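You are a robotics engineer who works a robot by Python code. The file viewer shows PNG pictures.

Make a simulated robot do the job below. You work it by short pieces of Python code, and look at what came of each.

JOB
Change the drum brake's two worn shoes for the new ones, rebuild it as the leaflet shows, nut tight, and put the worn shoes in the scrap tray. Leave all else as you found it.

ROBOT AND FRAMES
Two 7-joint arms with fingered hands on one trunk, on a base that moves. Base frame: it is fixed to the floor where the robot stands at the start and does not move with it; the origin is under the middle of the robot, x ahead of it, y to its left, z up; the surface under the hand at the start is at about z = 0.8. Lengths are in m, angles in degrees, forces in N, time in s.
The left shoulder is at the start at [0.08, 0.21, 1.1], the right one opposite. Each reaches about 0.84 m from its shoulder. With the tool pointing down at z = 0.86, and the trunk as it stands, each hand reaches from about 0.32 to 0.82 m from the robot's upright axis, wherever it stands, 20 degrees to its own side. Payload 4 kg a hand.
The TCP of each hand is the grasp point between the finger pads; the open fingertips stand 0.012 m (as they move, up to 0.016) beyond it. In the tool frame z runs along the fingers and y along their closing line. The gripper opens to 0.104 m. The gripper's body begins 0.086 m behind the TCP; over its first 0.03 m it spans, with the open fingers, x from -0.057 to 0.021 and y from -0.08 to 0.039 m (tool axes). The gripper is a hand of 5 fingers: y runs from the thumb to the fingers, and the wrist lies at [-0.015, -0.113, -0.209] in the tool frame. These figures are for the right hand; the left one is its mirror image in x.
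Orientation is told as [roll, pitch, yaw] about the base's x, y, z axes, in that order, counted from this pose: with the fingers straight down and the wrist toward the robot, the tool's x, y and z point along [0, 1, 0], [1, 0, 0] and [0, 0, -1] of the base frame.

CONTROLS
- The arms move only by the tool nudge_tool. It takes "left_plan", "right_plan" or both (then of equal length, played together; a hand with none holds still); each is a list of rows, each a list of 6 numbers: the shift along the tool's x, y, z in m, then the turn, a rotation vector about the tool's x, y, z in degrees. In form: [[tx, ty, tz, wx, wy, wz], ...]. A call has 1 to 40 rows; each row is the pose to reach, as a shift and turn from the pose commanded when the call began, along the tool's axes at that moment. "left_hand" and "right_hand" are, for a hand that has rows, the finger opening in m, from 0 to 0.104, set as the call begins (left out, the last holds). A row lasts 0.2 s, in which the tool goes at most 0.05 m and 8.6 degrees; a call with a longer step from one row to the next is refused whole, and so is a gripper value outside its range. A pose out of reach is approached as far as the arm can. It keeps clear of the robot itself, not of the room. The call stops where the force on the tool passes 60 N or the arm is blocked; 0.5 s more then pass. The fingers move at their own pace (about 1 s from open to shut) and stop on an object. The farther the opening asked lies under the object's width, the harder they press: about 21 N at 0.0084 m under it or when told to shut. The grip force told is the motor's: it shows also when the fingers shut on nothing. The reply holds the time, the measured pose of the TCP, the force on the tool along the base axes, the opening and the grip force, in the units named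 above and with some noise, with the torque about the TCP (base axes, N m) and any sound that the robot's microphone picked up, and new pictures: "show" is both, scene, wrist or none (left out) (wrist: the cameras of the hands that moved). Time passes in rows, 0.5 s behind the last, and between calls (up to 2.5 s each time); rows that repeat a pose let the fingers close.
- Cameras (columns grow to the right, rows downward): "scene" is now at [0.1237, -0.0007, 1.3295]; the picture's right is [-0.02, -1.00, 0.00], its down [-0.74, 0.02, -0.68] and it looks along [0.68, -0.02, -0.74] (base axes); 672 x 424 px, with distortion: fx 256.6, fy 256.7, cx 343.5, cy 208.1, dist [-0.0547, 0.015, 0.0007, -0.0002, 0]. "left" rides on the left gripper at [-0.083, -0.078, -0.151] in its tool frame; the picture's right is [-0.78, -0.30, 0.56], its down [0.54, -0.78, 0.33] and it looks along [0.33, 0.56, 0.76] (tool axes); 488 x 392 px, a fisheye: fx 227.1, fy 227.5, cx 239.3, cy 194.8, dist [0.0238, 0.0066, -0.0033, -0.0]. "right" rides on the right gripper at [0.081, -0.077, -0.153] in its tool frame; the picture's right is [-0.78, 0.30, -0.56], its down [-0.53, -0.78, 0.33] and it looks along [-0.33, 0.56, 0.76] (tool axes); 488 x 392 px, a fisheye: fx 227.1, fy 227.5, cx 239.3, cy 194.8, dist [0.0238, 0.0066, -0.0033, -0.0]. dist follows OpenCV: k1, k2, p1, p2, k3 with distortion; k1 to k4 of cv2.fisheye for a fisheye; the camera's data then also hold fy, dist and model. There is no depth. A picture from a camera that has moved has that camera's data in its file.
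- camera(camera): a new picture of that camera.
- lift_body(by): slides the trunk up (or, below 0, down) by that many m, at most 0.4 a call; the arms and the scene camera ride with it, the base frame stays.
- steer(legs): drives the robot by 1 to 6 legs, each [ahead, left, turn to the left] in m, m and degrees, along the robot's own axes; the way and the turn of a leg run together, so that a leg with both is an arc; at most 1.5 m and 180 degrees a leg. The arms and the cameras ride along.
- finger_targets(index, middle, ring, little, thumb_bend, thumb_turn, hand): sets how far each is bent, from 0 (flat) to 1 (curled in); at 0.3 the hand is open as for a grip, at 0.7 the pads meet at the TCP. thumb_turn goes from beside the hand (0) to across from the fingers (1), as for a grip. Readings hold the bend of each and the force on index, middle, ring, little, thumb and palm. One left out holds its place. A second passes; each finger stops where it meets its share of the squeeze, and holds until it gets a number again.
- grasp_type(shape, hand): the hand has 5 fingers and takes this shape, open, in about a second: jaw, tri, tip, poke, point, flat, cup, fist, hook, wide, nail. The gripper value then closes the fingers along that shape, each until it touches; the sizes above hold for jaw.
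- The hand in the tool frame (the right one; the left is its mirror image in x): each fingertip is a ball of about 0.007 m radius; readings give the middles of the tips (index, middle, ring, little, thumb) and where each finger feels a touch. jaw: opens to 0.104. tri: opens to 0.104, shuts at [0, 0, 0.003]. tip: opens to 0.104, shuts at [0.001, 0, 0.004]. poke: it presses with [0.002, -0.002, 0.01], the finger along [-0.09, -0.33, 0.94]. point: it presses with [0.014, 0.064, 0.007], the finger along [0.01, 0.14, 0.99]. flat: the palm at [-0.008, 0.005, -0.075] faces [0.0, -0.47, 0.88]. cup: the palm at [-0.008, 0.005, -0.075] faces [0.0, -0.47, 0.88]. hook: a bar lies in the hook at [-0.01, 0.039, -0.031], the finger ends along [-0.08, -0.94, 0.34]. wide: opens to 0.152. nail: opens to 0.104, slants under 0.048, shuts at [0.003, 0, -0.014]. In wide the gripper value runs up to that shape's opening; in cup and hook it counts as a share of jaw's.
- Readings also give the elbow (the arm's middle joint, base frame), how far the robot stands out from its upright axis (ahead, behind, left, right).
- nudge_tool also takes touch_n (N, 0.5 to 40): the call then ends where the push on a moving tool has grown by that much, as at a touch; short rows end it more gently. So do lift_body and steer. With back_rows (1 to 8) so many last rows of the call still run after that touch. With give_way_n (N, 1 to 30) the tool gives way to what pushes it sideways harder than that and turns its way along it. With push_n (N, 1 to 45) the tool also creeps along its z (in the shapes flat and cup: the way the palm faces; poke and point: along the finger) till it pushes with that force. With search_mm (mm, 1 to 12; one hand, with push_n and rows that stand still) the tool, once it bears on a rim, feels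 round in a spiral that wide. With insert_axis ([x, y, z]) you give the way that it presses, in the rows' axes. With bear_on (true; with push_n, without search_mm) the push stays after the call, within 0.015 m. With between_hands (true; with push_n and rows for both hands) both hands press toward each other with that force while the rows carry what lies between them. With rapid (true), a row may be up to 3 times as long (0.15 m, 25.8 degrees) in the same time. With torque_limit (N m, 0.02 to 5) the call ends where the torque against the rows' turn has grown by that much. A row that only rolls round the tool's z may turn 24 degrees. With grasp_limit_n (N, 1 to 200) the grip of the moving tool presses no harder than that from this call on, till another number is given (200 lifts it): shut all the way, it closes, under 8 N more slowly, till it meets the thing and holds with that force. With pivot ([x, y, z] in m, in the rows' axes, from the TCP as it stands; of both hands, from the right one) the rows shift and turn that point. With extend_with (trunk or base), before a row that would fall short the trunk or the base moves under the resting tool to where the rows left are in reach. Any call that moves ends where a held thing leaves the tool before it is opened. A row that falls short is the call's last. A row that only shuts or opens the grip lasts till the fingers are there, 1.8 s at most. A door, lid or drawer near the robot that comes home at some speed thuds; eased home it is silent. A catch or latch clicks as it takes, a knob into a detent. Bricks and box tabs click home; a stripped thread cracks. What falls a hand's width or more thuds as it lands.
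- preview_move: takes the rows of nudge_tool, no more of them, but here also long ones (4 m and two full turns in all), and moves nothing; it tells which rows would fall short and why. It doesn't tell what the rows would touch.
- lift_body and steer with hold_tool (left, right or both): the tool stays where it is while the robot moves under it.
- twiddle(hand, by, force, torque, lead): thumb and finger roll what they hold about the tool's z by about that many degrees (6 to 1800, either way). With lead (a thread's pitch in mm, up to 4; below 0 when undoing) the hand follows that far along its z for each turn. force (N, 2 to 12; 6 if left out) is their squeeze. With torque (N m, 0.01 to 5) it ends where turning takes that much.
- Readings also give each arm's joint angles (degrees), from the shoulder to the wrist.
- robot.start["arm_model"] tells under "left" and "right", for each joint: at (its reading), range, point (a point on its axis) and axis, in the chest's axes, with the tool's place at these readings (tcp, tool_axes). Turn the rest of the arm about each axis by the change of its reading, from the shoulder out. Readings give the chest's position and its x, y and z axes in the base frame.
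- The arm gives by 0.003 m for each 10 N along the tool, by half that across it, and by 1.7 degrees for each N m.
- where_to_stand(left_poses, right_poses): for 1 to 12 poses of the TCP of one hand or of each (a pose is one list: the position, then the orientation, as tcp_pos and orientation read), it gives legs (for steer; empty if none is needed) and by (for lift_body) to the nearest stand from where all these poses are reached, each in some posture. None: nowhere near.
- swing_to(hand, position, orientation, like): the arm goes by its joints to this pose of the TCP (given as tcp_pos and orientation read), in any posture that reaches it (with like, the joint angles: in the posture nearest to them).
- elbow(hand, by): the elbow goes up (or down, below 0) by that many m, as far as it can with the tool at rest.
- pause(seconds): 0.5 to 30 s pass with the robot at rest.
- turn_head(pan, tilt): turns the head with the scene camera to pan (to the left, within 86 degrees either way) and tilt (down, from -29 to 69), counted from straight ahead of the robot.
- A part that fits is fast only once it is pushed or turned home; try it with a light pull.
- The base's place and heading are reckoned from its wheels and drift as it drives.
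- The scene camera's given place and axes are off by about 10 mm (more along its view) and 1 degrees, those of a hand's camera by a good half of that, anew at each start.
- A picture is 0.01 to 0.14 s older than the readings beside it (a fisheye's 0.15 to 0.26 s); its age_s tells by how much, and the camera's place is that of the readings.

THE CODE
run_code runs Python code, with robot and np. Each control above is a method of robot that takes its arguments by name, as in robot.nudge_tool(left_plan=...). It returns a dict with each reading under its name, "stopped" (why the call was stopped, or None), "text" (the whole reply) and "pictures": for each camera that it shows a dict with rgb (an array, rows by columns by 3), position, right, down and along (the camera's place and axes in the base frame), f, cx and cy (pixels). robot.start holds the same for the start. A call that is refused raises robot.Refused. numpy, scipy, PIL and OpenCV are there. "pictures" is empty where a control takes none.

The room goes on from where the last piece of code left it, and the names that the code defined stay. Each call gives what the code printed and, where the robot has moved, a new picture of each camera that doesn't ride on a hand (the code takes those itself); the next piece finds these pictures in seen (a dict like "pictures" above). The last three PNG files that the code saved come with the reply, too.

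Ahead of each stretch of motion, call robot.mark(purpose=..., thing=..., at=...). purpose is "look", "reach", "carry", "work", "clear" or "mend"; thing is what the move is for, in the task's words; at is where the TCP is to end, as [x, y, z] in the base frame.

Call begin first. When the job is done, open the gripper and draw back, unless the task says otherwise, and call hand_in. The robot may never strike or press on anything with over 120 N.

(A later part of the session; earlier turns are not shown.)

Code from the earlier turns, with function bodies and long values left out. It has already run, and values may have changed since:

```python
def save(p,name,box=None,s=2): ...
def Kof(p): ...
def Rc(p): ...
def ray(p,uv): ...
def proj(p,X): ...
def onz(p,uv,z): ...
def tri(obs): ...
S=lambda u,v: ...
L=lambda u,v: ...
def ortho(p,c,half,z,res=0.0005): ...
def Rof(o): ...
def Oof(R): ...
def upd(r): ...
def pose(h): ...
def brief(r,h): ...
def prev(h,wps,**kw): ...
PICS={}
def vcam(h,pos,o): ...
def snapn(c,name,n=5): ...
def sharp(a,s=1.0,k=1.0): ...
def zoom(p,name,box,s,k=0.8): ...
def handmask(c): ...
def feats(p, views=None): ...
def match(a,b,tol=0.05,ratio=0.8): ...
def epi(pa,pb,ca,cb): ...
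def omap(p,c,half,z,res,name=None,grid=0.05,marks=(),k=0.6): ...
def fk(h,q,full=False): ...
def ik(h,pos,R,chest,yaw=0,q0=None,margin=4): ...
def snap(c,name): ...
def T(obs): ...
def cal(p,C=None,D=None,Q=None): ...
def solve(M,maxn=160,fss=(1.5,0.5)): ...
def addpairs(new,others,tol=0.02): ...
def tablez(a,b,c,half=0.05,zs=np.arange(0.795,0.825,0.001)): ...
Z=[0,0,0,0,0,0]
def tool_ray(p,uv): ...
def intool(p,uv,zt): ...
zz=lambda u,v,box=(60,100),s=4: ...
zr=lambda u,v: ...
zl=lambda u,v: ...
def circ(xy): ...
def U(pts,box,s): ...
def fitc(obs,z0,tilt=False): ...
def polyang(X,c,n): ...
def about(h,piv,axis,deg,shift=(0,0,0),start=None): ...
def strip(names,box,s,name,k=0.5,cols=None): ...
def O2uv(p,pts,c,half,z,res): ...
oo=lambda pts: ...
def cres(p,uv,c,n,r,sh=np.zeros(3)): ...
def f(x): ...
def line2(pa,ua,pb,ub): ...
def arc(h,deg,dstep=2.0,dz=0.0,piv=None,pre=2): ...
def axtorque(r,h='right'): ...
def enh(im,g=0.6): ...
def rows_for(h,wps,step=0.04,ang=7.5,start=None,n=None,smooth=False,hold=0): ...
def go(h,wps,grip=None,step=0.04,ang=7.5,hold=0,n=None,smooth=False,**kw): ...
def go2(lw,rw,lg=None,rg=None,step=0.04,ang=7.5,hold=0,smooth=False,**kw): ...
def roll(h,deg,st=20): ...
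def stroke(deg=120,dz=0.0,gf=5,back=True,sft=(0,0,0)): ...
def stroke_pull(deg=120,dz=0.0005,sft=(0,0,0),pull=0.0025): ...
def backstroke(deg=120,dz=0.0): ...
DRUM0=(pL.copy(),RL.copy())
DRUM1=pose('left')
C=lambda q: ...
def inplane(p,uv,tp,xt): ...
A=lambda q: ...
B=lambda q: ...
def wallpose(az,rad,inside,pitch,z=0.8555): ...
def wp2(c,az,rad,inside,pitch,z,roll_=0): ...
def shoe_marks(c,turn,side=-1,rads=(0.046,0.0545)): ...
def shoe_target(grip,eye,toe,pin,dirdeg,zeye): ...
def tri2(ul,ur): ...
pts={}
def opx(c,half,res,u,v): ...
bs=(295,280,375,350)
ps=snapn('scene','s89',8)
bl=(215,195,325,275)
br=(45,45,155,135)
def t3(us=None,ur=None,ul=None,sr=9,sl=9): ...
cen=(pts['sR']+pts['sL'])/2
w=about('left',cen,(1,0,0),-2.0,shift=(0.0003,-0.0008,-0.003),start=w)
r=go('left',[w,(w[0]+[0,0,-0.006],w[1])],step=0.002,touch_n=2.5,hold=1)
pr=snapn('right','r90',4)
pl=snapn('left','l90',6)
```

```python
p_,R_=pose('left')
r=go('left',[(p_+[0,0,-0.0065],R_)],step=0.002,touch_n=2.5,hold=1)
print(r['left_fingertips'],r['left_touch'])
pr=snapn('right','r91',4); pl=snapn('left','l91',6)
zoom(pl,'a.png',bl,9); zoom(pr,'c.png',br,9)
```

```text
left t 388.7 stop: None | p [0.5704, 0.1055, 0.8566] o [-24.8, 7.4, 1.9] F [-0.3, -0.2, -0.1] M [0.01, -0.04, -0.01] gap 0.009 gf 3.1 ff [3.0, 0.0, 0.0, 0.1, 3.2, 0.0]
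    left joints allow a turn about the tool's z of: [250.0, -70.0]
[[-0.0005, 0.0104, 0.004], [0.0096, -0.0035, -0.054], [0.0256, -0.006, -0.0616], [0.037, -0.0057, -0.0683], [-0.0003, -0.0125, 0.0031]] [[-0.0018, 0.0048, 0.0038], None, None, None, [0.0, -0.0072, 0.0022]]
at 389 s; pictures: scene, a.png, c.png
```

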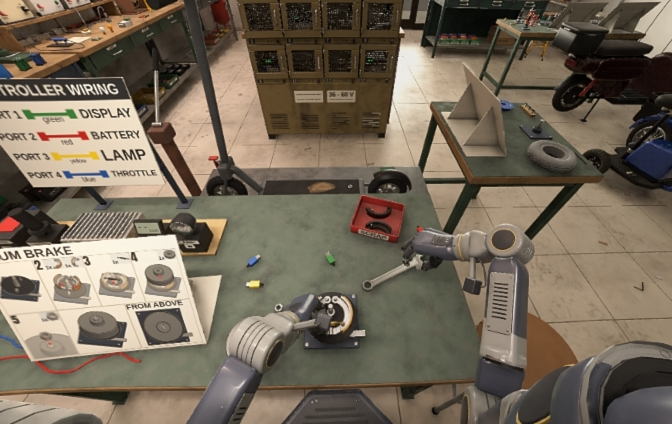

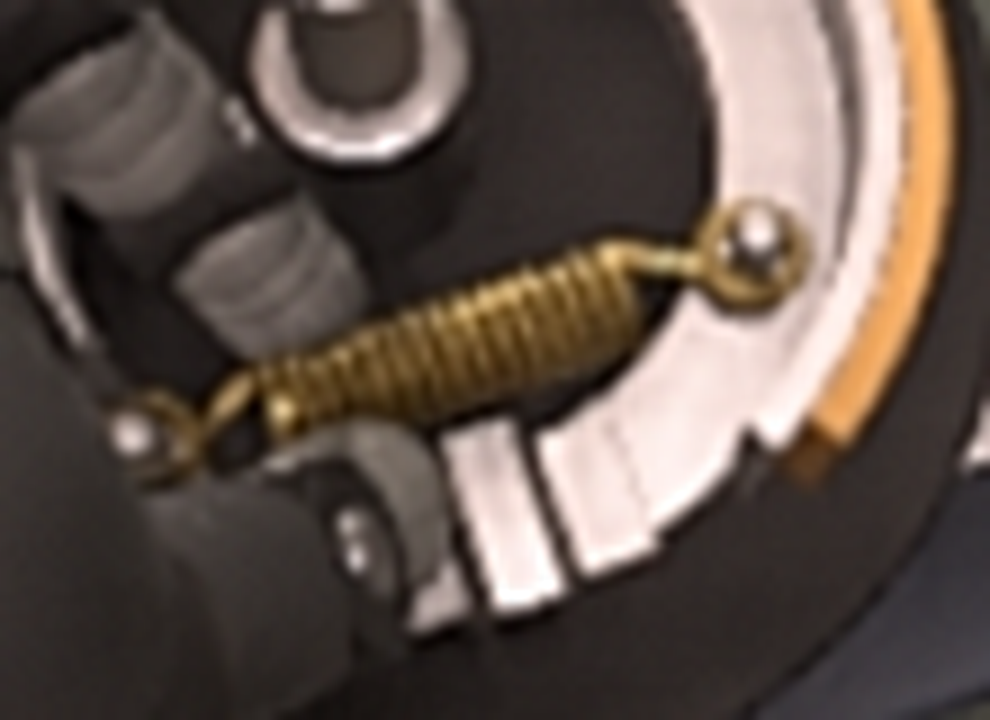

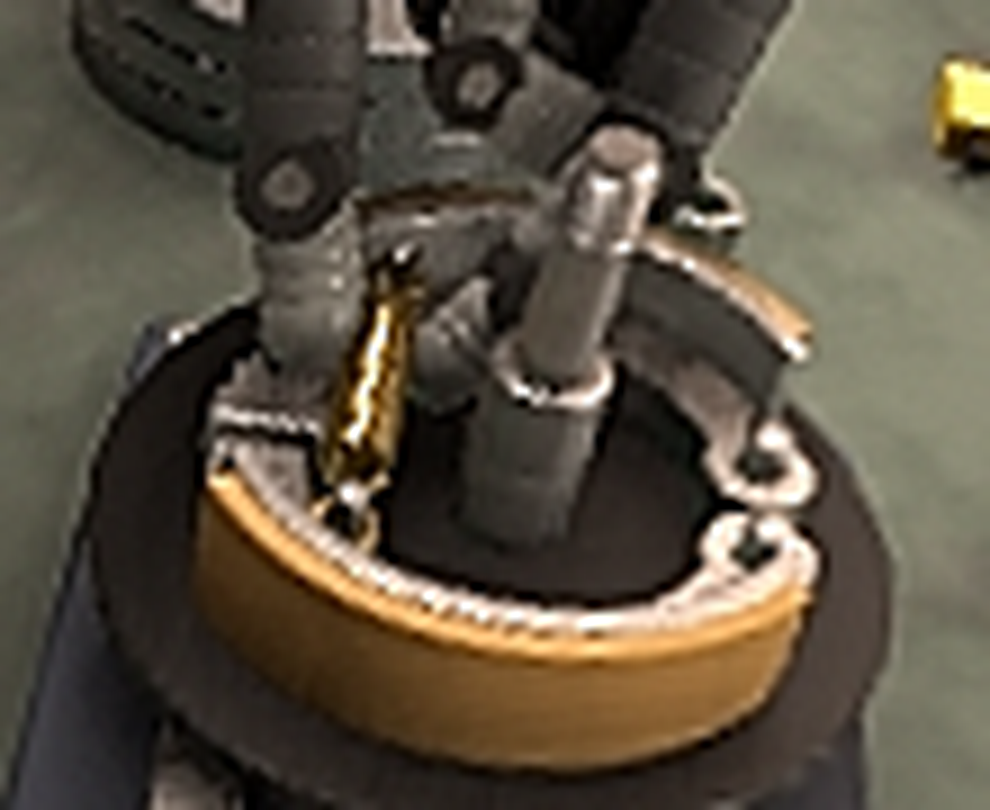

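```python
print(DRUM0[0],Oof(DRUM0[1]),DRUM1[0],Oof(DRUM1[1]))
p_,R_=pose('left')
robot.mark(purpose='clear',thing='spring',at=[float(x) for x in p_+[-0.012,0.004,0.047]])
r=upd(robot.nudge_tool(left_plan=[Z]*2,left_hand=0.016)); brief(r,'left')
robot.mark(purpose='reach',thing='drum',at=[float(x) for x in DRUM1[0]])
r=go('left',[(p_+[0,0,0.012],R_),(p_+[-0.012,0.004,0.047],R_),((0.548,0.2,0.915),Rof((-10,3,-22))),(DRUM1[0]+[0,0,0.045],DRUM1[1])],step=0.025,smooth=True)
r=upd(robot.grasp_type(shape='tri',hand='left')); brief(r,'left')
pr=snapn('right','r92',4); ps=snapn('scene','s92',8); pl=snapn('left','l92',4)
zoom(ps,'a.png',bs,12); zoom(pr,'b.png',br,9); save(pl,'c.png',None,2)
```

```text
[0.5962 0.0916 0.8846] [  0.2  -0.2 -40.4] [0.5454 0.2871 0.8475] [ -0.1   0.1 -45.3]
left t 389.7 stop: None | p [0.5703, 0.1056, 0.8566] o [-24.8, 7.4, 1.9] F [-0.3, -0.4, -0.4] M [0.0, 0.0, -0.01] gap 0.0156 gf 0.0 ff [0.0, 0.0, 0.0, 0.0, 0.1, 0.0]
    left joints allow a turn about the tool's z of: [250.0, -70.0]
left t 392.6 stop: None | p [0.5441, 0.287, 0.8884] o [-0.4, -0.3, -45.1] F [0.3, 0.5, -0.1] M [-0.02, -0.03, 0.0] gap 0.0174 gf 0.1 ff [0.1, 0.1, 0.0, 0.0, 0.0, 0.0]
    left joints allow a turn about the tool's z of: [40.0, -70.0]
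left t 393.5 stop: None | p [0.5436, 0.2867, 0.8887] o [-0.5, -0.4, -45.0] F [0.4, -0.5, 1.4] M [0.01, 0.03, -0.01] gap 0.0962 gf 0.1 ff [0.0, 0.1, 0.1, 0.0, 0.1, 0.0]
at 394 s; pictures: scene, a.png, b.png, c.png
```

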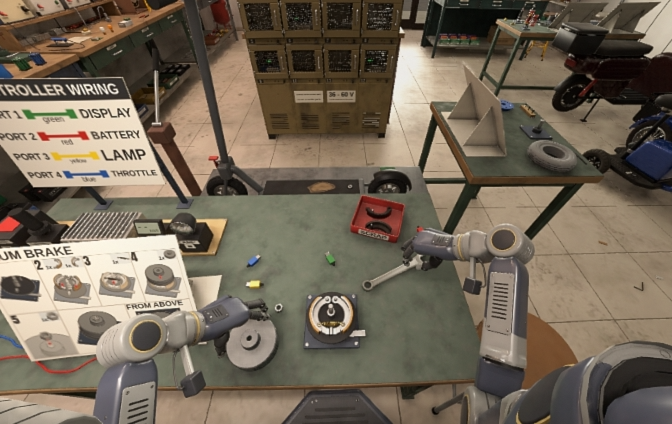

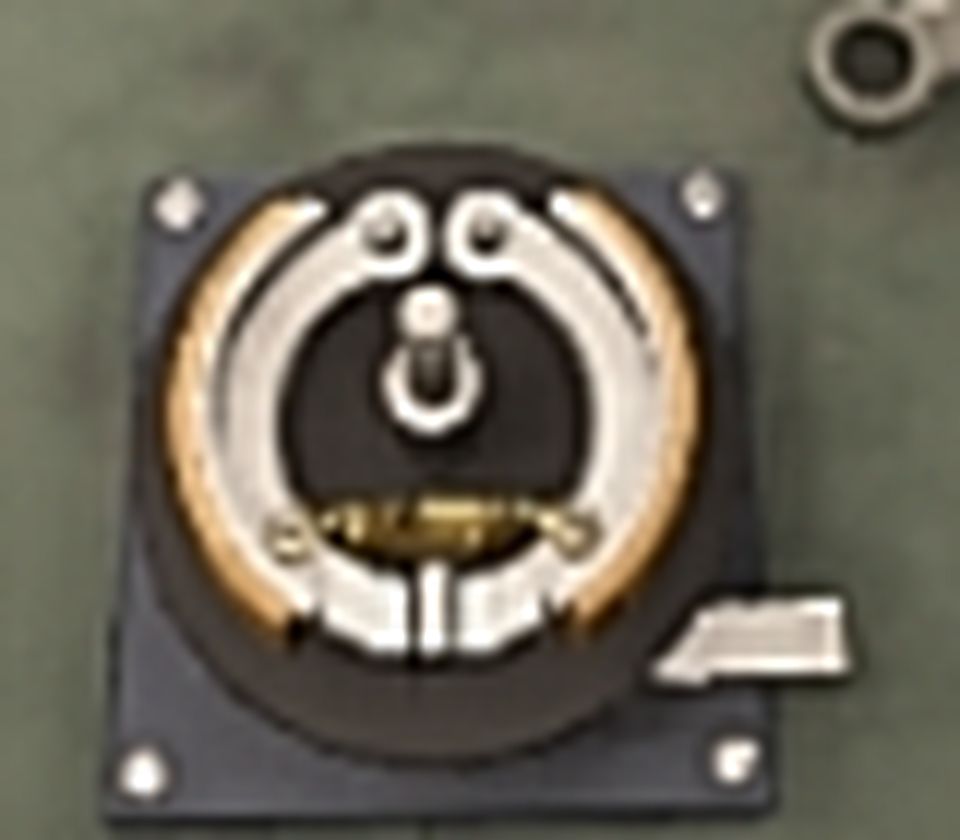

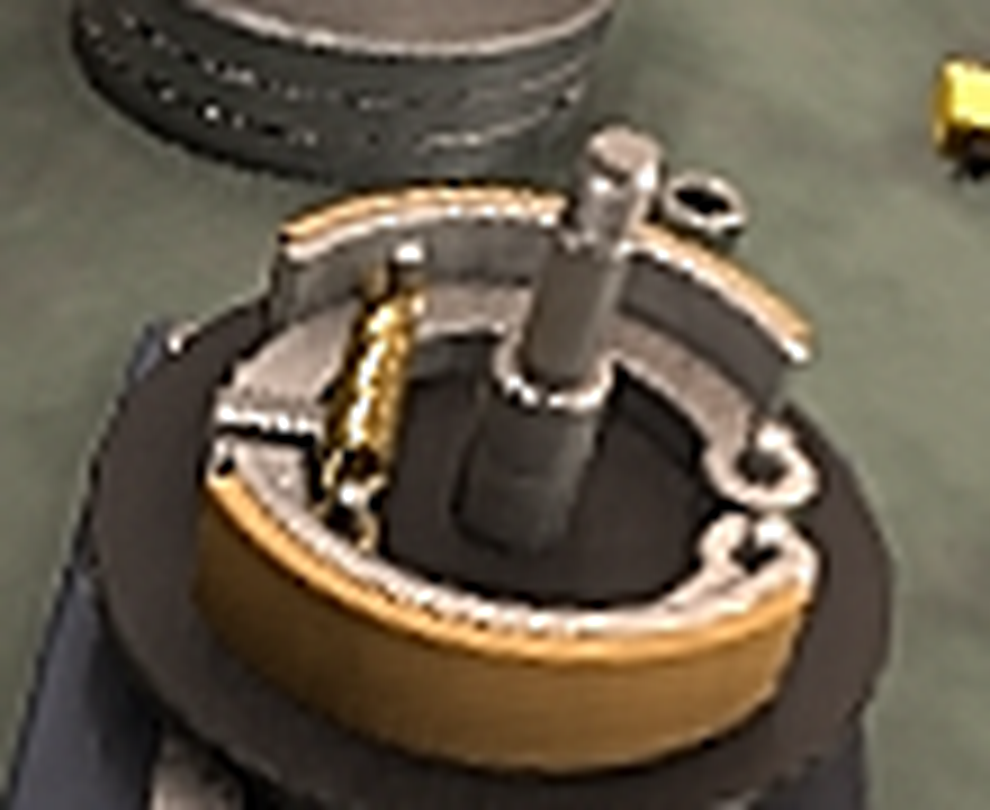

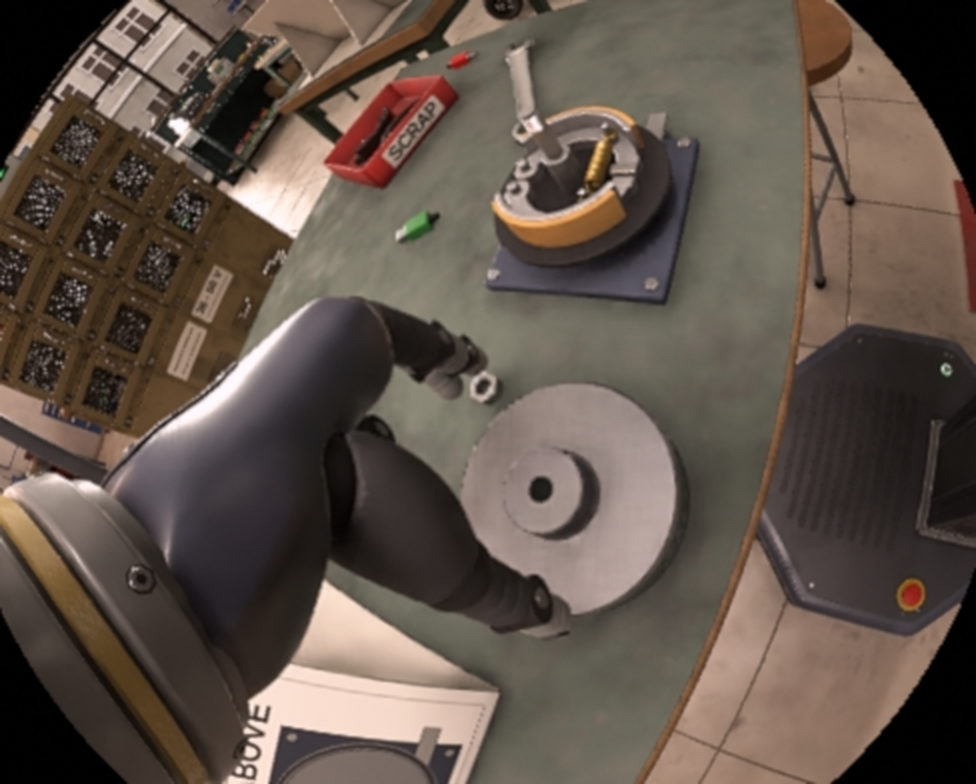

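```python
omap(pl,(0.545,0.288),0.07,0.851,0.00016,'a.png',grid=0.02,marks=[(DRUM1[0][0]-0.0018,DRUM1[0][1]+0.0008,0.0208),(DRUM1[0][0]-0.0018,DRUM1[0][1]+0.0008)])
omap(ps,(0.593,0.092),0.07,0.857,0.00016,'b.png',grid=0.02,marks=[(0.593,0.092,0.0545)])
omap(pl,(0.593,0.092),0.07,0.857,0.00016,'c.png',grid=0.02,marks=[(0.593,0.092,0.0545)])
```

```text
at 394 s; pictures: a.png, b.png, c.png
```

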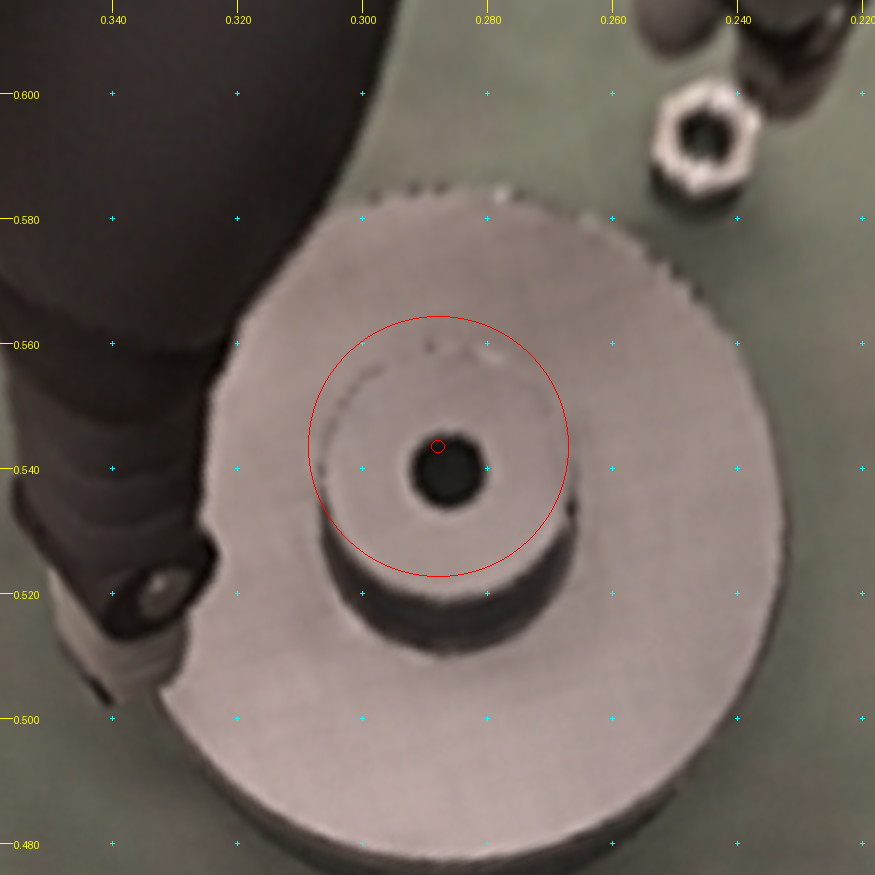

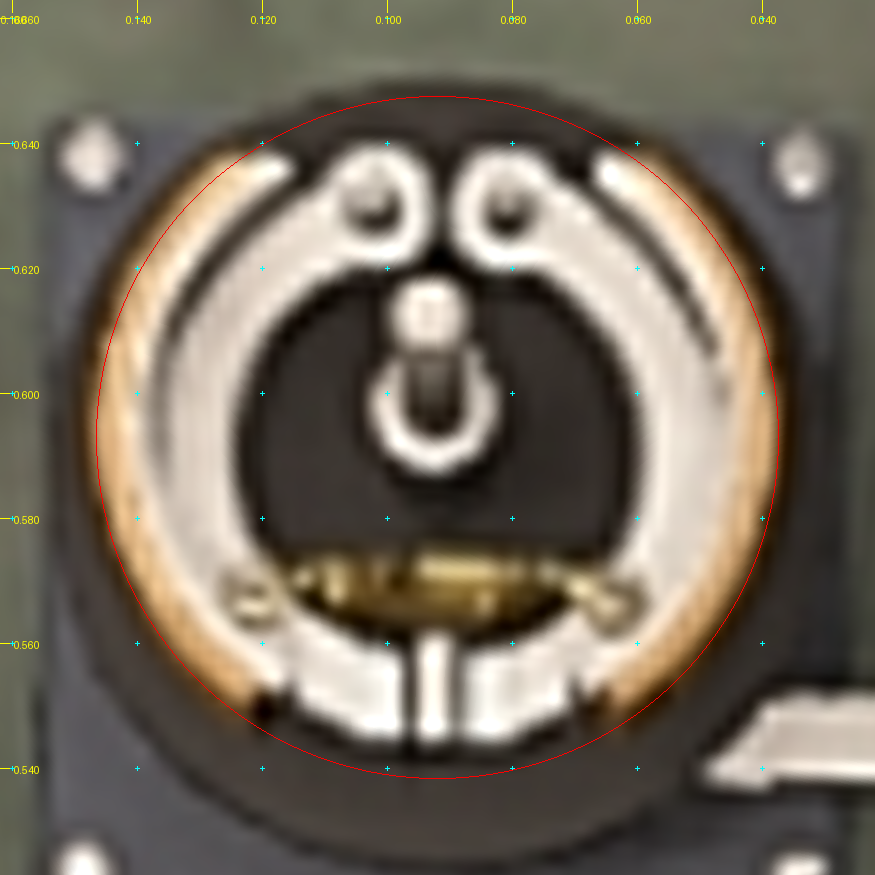

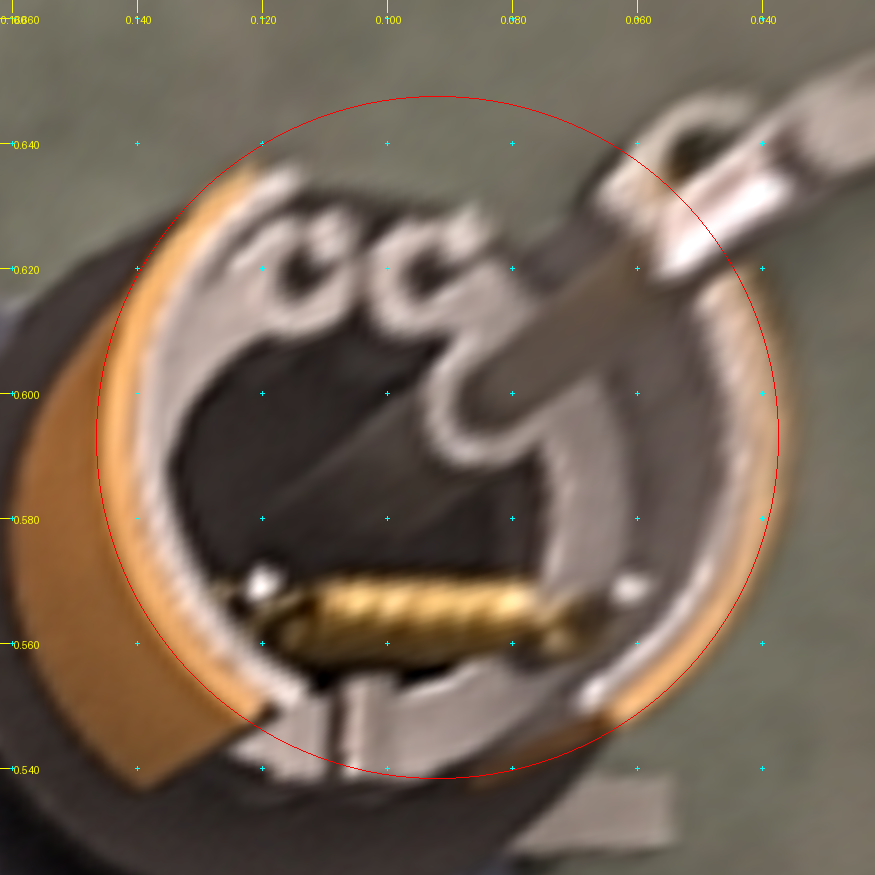

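```python
hp=np.r_[opx((0.545,0.288),0.07,0.00016,448,470),0.851]
uvl=proj(cal(pl),hp)
zoom(PICS['s88'],'a.png',(220,310,285,375),12); zoom(PICS['r88'],'b.png',(50,10,120,70),12)
def darkc(p,c,r=4):
    g=p['rgb'].astype(float).mean(2); u0,v0=int(round(c[0])),int(round(c[1])); w=g[v0-r:v0+r+1,u0-r:u0+r+1]; ww=np.clip(np.median(w)-w-15,0,None); yy,xx=np.mgrid[v0-r:v0+r+1,u0-r:u0+r+1]; return np.array([(ww*xx).sum(),(ww*yy).sum()])/ww.sum()
us=darkc(PICS['s88'],proj(cal(PICS['s88']),hp),5); ul=darkc(PICS['l88'],proj(cal(PICS['l88']),hp),9); print(us,ul)
print(T([(pl,uvl),(PICS['s88'],us)]),T([(pl,uvl),(PICS['l88'],ul)]),T([(PICS['s88'],us),(PICS['l88'],ul)]))
```

```text
[248.8265 337.8828] [306.4366 194.76  ]
(array([0.5418, 0.2869, 0.849 ]), [array([-1. ,  0.3]), array([0.2, 0.4])]) (array([0.5423, 0.2861, 0.847 ]), [array([-0.3, -0.3]), array([-0. ,  0.3])]) (array([0.5418, 0.287 , 0.8505]), [array([0. , 0.2]), array([-0.2, -0.3])])
at 394 s; pictures: a.png, b.png
```

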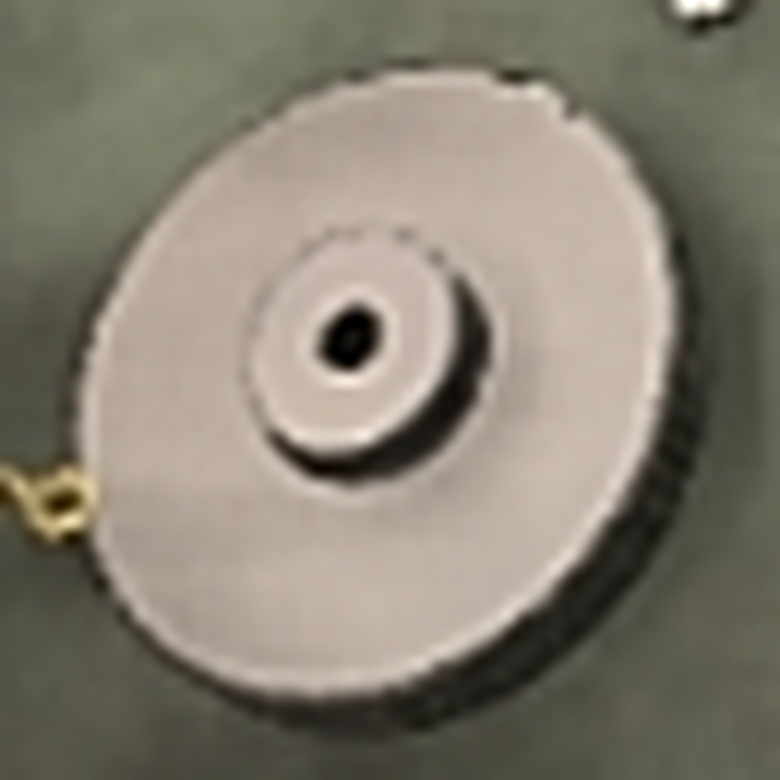

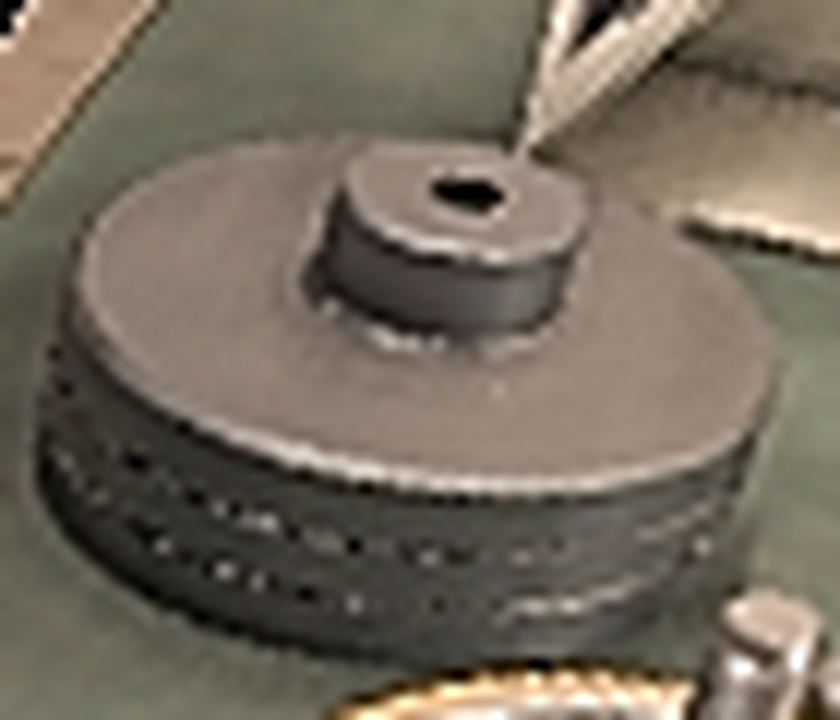

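```python
GD=(np.array([0.5445,0.2863,0.8475]),Rof((0,0,-45)))
robot.mark(purpose='reach',thing='drum',at=[float(x) for x in GD[0]])
r=go('left',[(GD[0]+[0,0,0.015],GD[1])],grip=0.06,step=0.009)
r=go('left',[GD],step=0.005,touch_n=4)
if pose('left')[0][2]<0.851:
    r=upd(robot.nudge_tool(left_plan=[Z]*5,left_hand=0.025,grasp_limit_n=21)); brief(r,'left')
    print(r['left_fingertips'],r['left_touch'])
pl=snapn('left','l93',3); save(pl,'a.png',None,2)
GRIPD=pose('left')
```

```text
left t 394.8 stop: None | p [0.5447, 0.2862, 0.8631] o [-0.1, 0.1, -44.9] F [0.6, 0.0, 0.7] M [0.02, 0.0, -0.02] gap 0.0635 gf 1.5 ff [0.0, 0.0, 0.0, 0.0, 0.0, 0.0]
    left joints allow a turn about the tool's z of: [40.0, -60.0]
left t 395.9 stop: None | p [0.5444, 0.2864, 0.8479] o [0.0, 0.1, -44.9] F [0.5, 0.7, 0.2] M [-0.03, 0.01, -0.01] gap 0.0605 gf 0.0 ff [0.0, 0.1, 0.0, 0.0, 0.0, 0.0]
    left joints allow a turn about the tool's z of: [50.0, -50.0]
left t 398.4 stop: None | p [0.5454, 0.2874, 0.8481] o [0.3, -0.1, -44.8] F [-0.1, 1.0, 0.8] M [0.09, 0.03, 0.03] gap 0.0318 gf 17.7 ff [9.3, 7.6, 0.0, 0.0, 17.6, 0.0]
    left joints allow a turn about the tool's z of: [50.0, -50.0]
[[-0.009, 0.023, 0.0055], [0.0087, 0.0222, 0.0039], [0.0245, -0.0058, -0.0655], [0.0371, -0.0055, -0.0698], [-0.0005, -0.0277, 0.0028]] [[-0.0085, 0.0183, 0.0043], [0.0067, 0.0178, 0.004], None, None, [-0.0011, -0.0216, 0.0034]]
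at 398 s; pictures: scene, a.png
```

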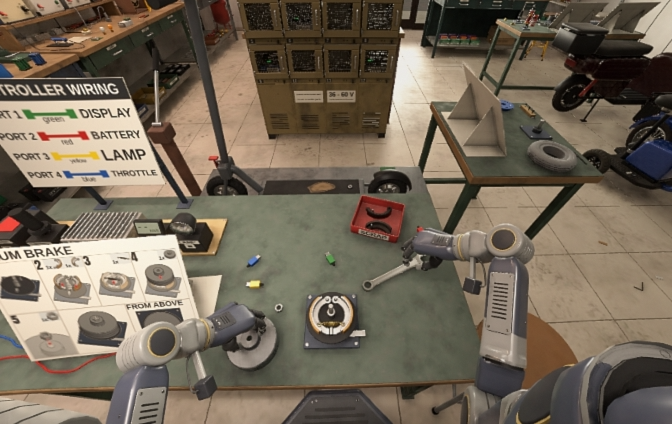

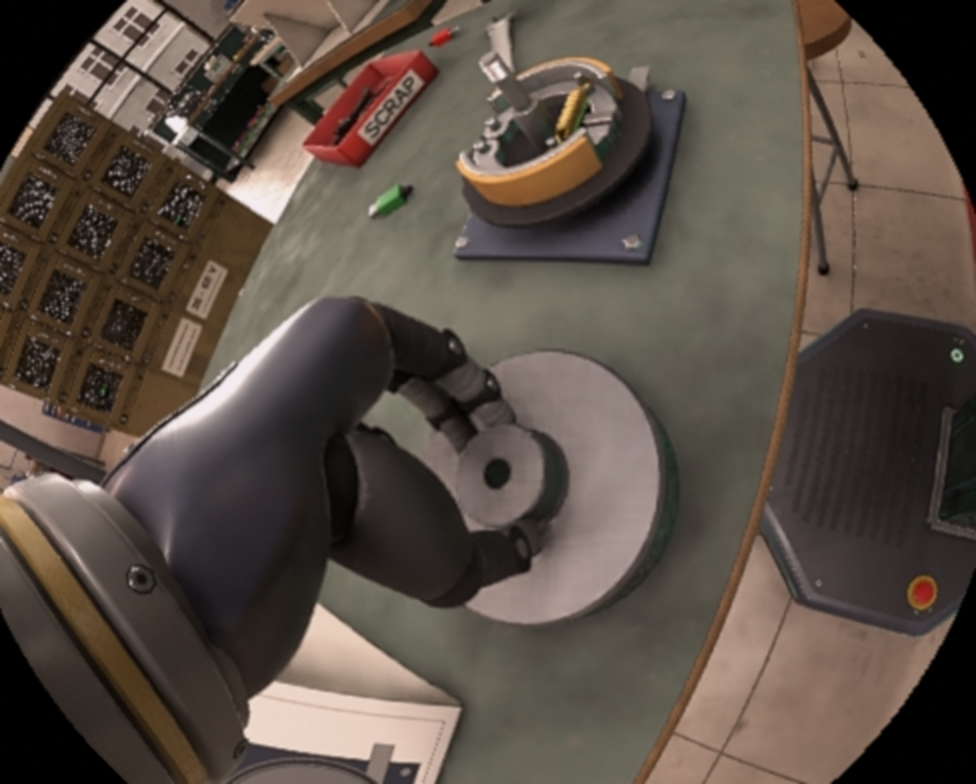

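```python
ul=darkc(pl,(248.5,237),10); h=onz(cal(pl),ul,0.850); p_,R_=GRIPD; print(ul,h,h+[0.0018,-0.0008,0.002]-p_)
RD=Rof((0,0,-44.8)); AXL=np.array([0.595,0.0912]); off=(h+[0.0018,-0.0008,0.002]-p_)[:2]
TD=np.r_[AXL-off,0.8846]; print(TD)
robot.mark(purpose='carry',thing='drum',at=[float(x) for x in TD])
r=go('left',[(p_+[0,0,0.02],RD),(p_+[0.005,-0.02,0.09],RD),((0.575,0.18,0.972),RD),(TD+[0,0.008,0.085],RD),(TD+[0,0,0.07],RD),(TD+[0,0,0.048],RD)],grip=0.0,grasp_limit_n=21,step=0.022,smooth=True,hold=2)
print(r['left_fingertips'],r['left_touch'])
pr=snapn('right','r94',4); ps=snapn('scene','s94',6); pl=snapn('left','l94',4)
save(pl,'a.png',None,2); zoom(pr,'b.png',(35,5,175,165),6); zoom(ps,'c.png',(285,260,385,360),9)
```

```text
[247.9128 236.1841] [0.5407 0.2871 0.85  ] [-0.0029 -0.0011  0.0039]
[0.5979 0.0923 0.8846]
left t 402.5 stop: None | p [0.5978, 0.0912, 0.9321] o [0.2, 0.1, -45.0] F [0.5, 0.4, -4.9] M [-0.01, -0.02, -0.01] gap 0.0307 gf 21.3 ff [11.7, 10.5, 0.0, 0.0, 18.7, 0.0]
    left joints allow a turn about the tool's z of: [220.0, -80.0]
[[-0.0075, 0.0241, 0.0048], [0.0095, 0.0214, 0.0042], [0.025, -0.0044, -0.0657], [0.0369, -0.0049, -0.0697], [0.0006, -0.0258, 0.0027]] [[-0.0077, 0.0201, 0.0041], [0.0062, 0.0179, 0.004], None, None, [-0.0013, -0.0224, 0.0029]]
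at 403 s; pictures: scene, a.png, b.png, c.png
```

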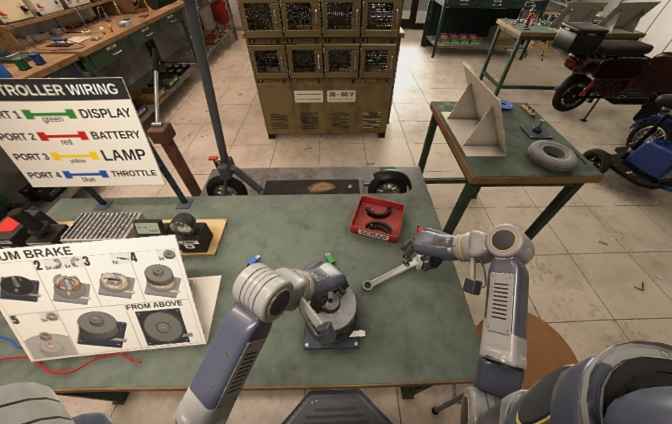

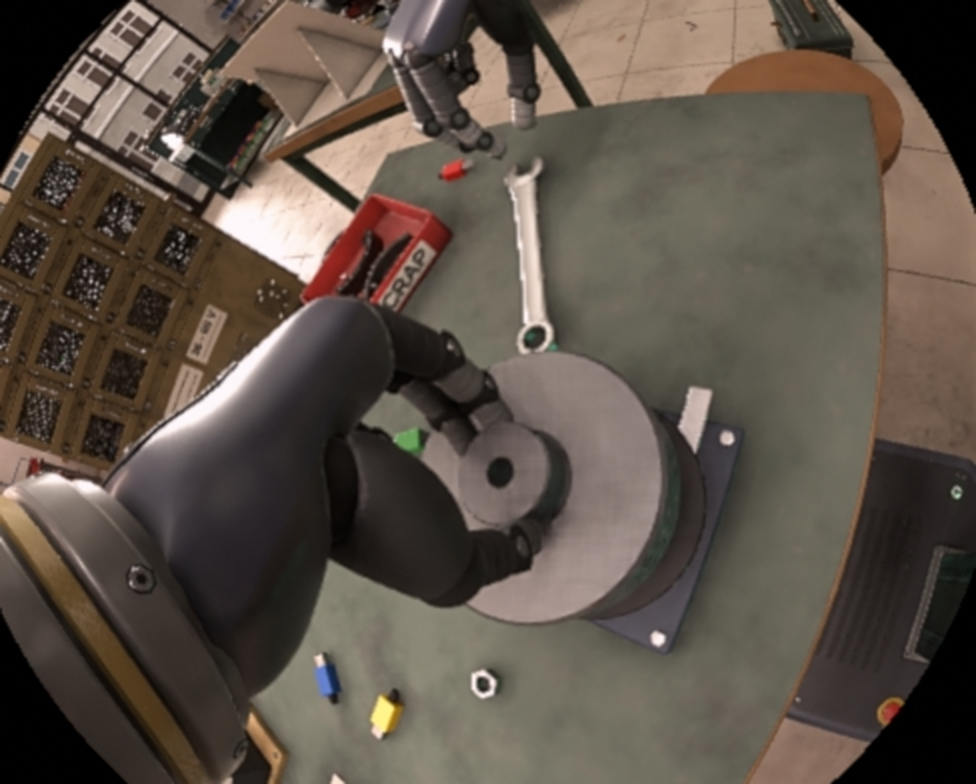

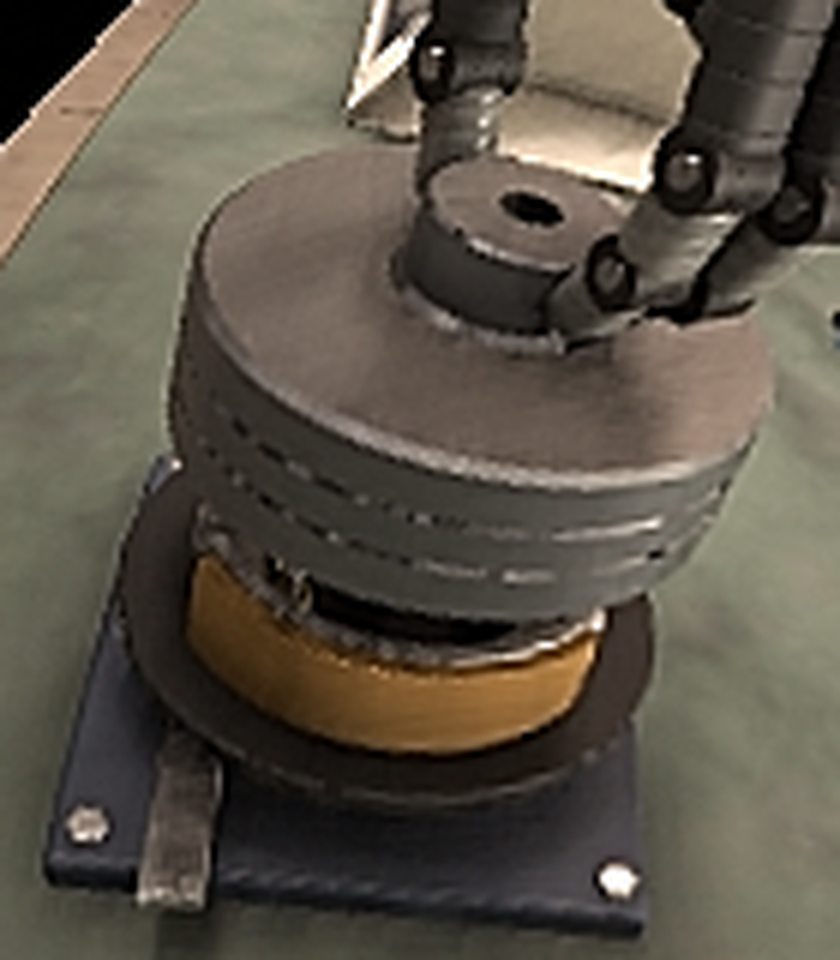

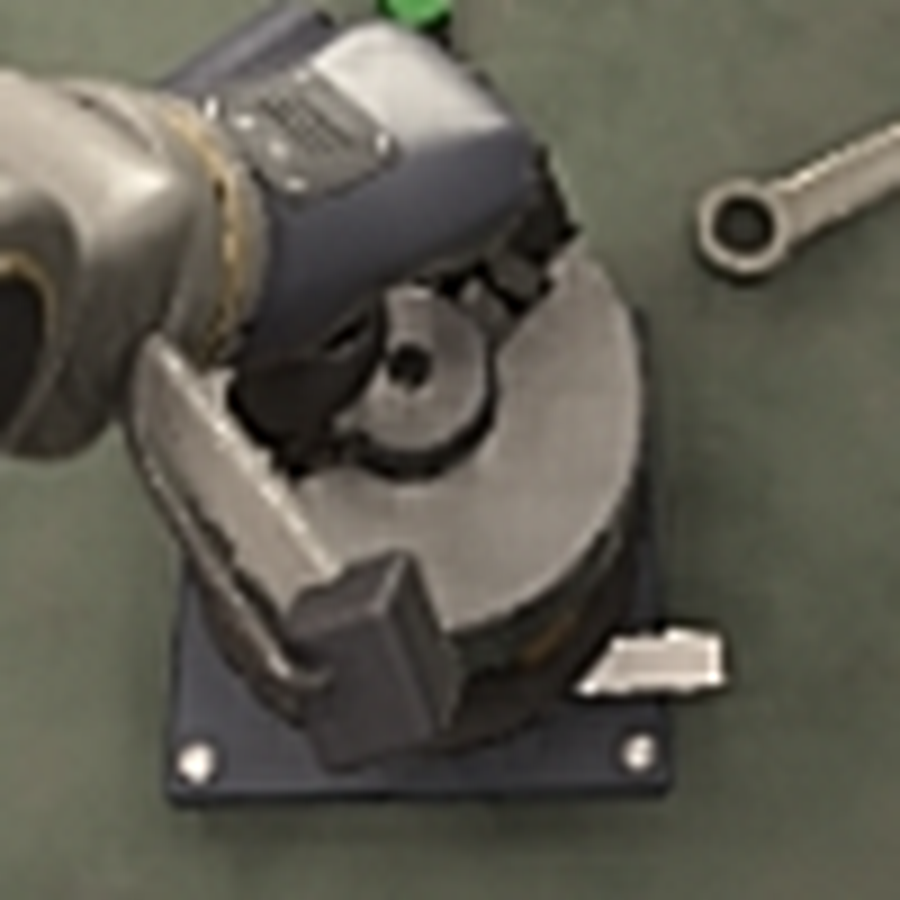

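```python
a1=T([(PICS['r92'],U((622,153),(45,45),9)),(PICS['s92'],U((430,312),(295,280),12))])
c1=T([(PICS['r92'],U((553,369),(45,45),9)),(PICS['s92'],U((433,386),(295,280),12))])
h1=T([(pr,U((533,209),(35,5),6)),(ps,U((408,367),(285,260),9))])
h2=T([(pr,U((533,209),(35,5),6)),(pl,darkc(pl,(250,236),10))])
print('axle',a1,'\ncollar',c1,'\nhub',h1,'\n',h2)
b0=[onz(cal(PICS['s92']),U(u,(295,280),12),0.81) for u in [(143,774),(735,762)]]; b1=[onz(cal(ps),U(u,(285,260),9),0.81) for u in [(197,762),(638,751)]]; print(b0,b1)
omap(pl,(0.593,0.092),0.075,h2[0][2]-0.0145,0.00017,'a.png',grid=0.02,marks=[(h2[0][0],h2[0][1],0.06)])
```

```text
axle (array([0.5932, 0.0913, 0.9027]), [array([ 1.4, -0.2]), array([0.1, 0.7])]) 
collar (array([0.5934, 0.0919, 0.8642]), [array([ 0.7, -0.1]), array([0.1, 0.4])]) 
hub (array([0.5943, 0.0911, 0.934 ]), [array([ 1. , -0.1]), array([0. , 0.5])]) 
 (array([0.5935, 0.0903, 0.9342]), [array([ 0.4, -0.1]), array([0.6, 0.1])])
[array([0.5355, 0.154 , 0.81  ]), array([0.5338, 0.0315, 0.81  ])] [array([0.5356, 0.1537, 0.81  ]), array([0.5344, 0.032 , 0.81  ])]
at 403 s; pictures: a.png
```

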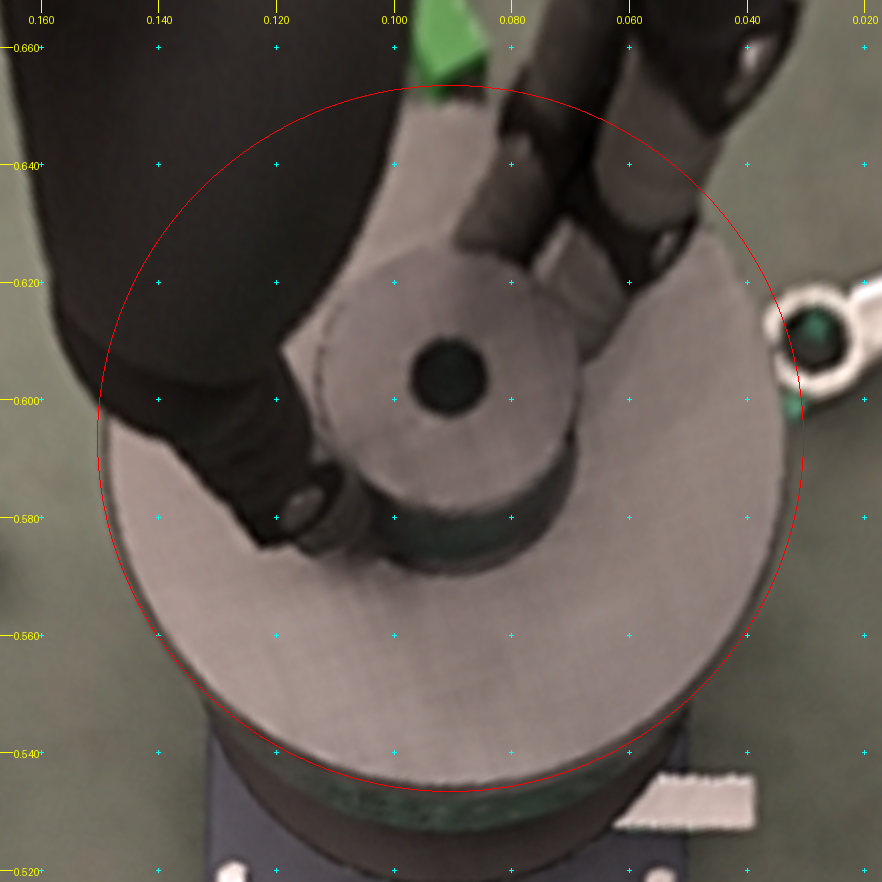

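```python
p_,R_=pose('left')
r=go('left',[(p_+[-0.0008,0.0002,-0.003],R_),(p_+[-0.0008,0.0002,-0.051],R_)],step=0.004,touch_n=5)
pr=snapn('right','r95',4); pl=snapn('left','l95',4)
zoom(pl,'a.png',(190,160,370,330),5); zoom(pr,'b.png',(35,5,175,165),6)
```

```text
left t 405.8 stop: stopped in row 13 (left hand): the force on the tool changed by as much as was asked; the commanded pose now lies on the row's line, as far along as the tool got | p [0.5969, 0.0926, 0.8891] o [0.2, 0.0, -44.8] F [3.1, 0.3, -4.3] M [-0.05, 0.0, -0.01] gap 0.0302 gf 20.8 ff [12.3, 11.2, 0.0, 0.1, 18.9, 0.0]
    left joints allow a turn about the tool's z of: [220.0, -90.0] / stopped in row 13 (left hand): the force on the tool changed by as much as was asked; the commanded pose now lies on the row's line, as far along as the tool got
at 406 s; pictures: scene, a.png, b.png
```

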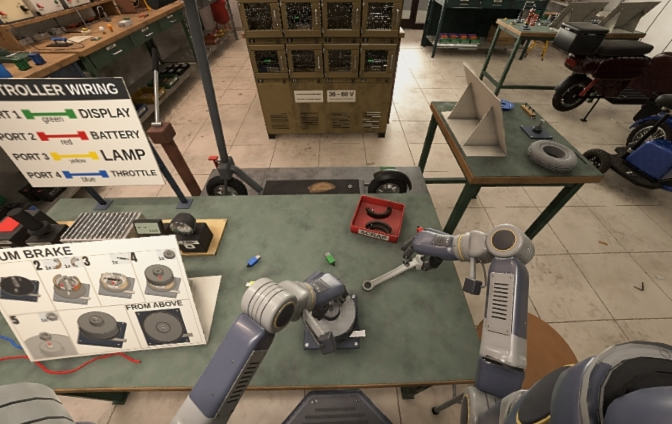

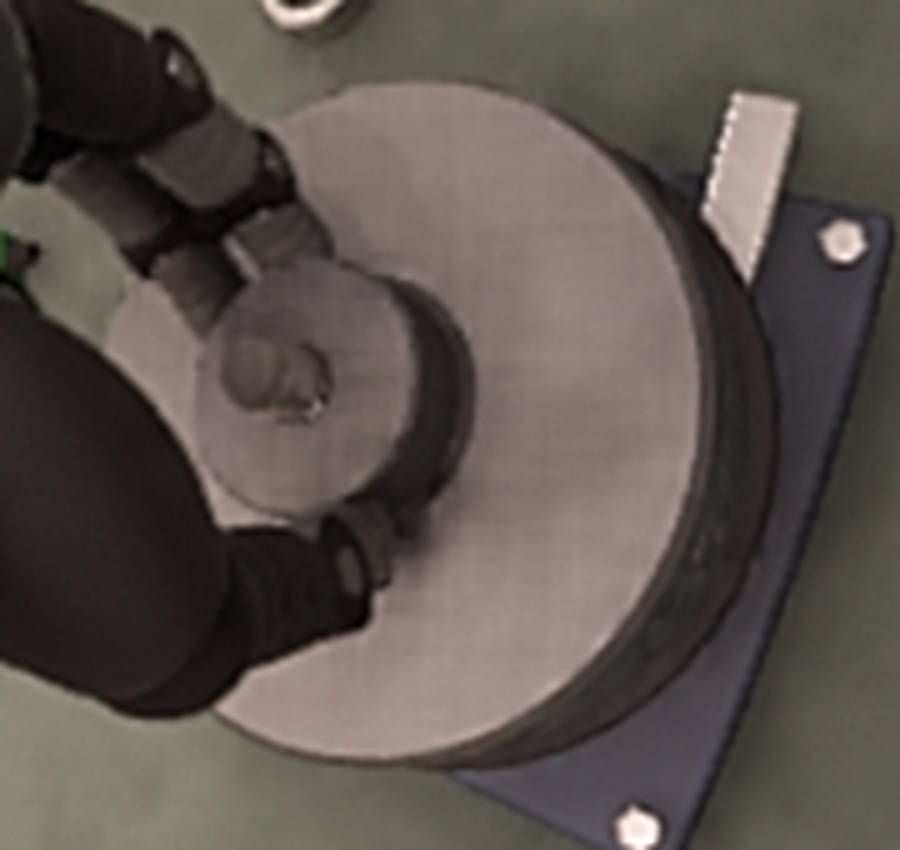

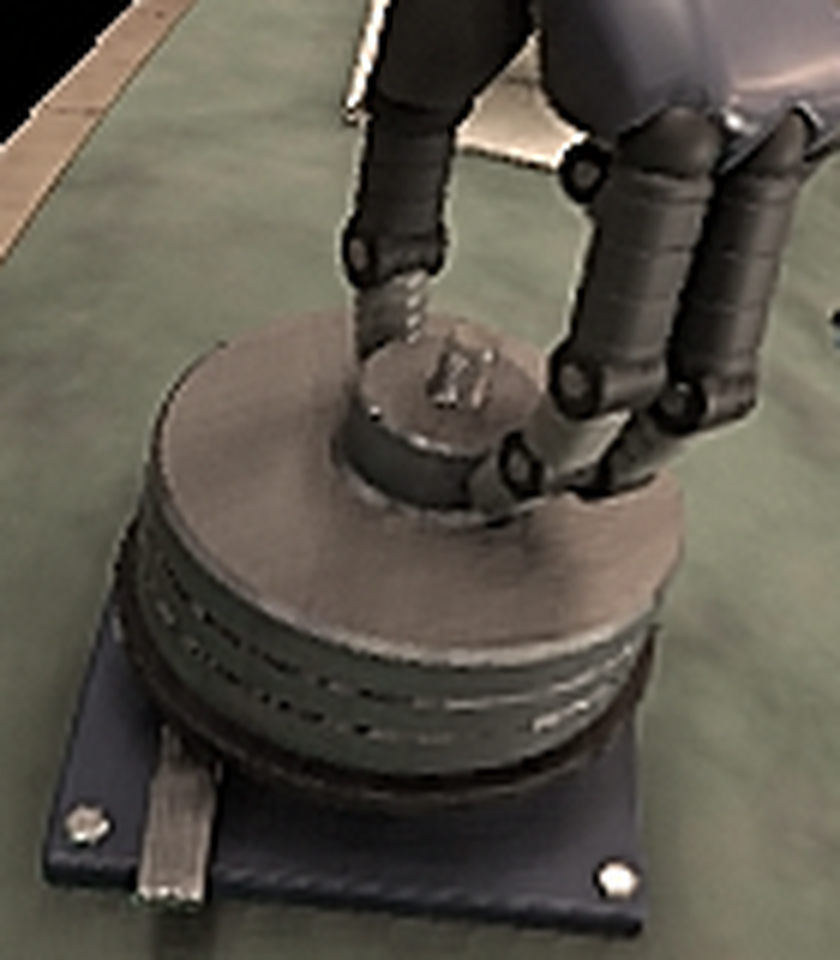

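```python
p_,R_=pose('left')
robot.mark(purpose='work',thing='drum',at=[0.597,0.0925,0.885])
r=go('left',[(p_+[0.001,0,-0.002],R_),(p_+[0.001,0,-0.008],R_)],step=0.002,touch_n=10)
pr=snapn('right','r96',4); pl=snapn('left','l96',4)
zoom(pl,'a.png',(190,160,370,330),5); zoom(pr,'b.png',(35,5,175,165),6)
```

```text
left t 407.2 stop: stopped in row 5 (left hand): the force on the tool changed by as much as was asked; the commanded pose now lies on the row's line, as far along as the tool got | p [0.5971, 0.0911, 0.888] o [0.1, 0.0, -44.9] F [1.3, 0.8, -1.9] M [-0.01, -0.05, -0.03] gap 0.0303 gf 20.8 ff [12.2, 10.6, 0.0, 0.0, 20.0, 0.0]
    left joints allow a turn about the tool's z of: [210.0, -90.0] / stopped in row 5 (left hand): the force on the tool changed by as much as was asked; the commanded pose now lies on the row's line, as far along as the tool got
at 407 s; pictures: scene, a.png, b.png
```

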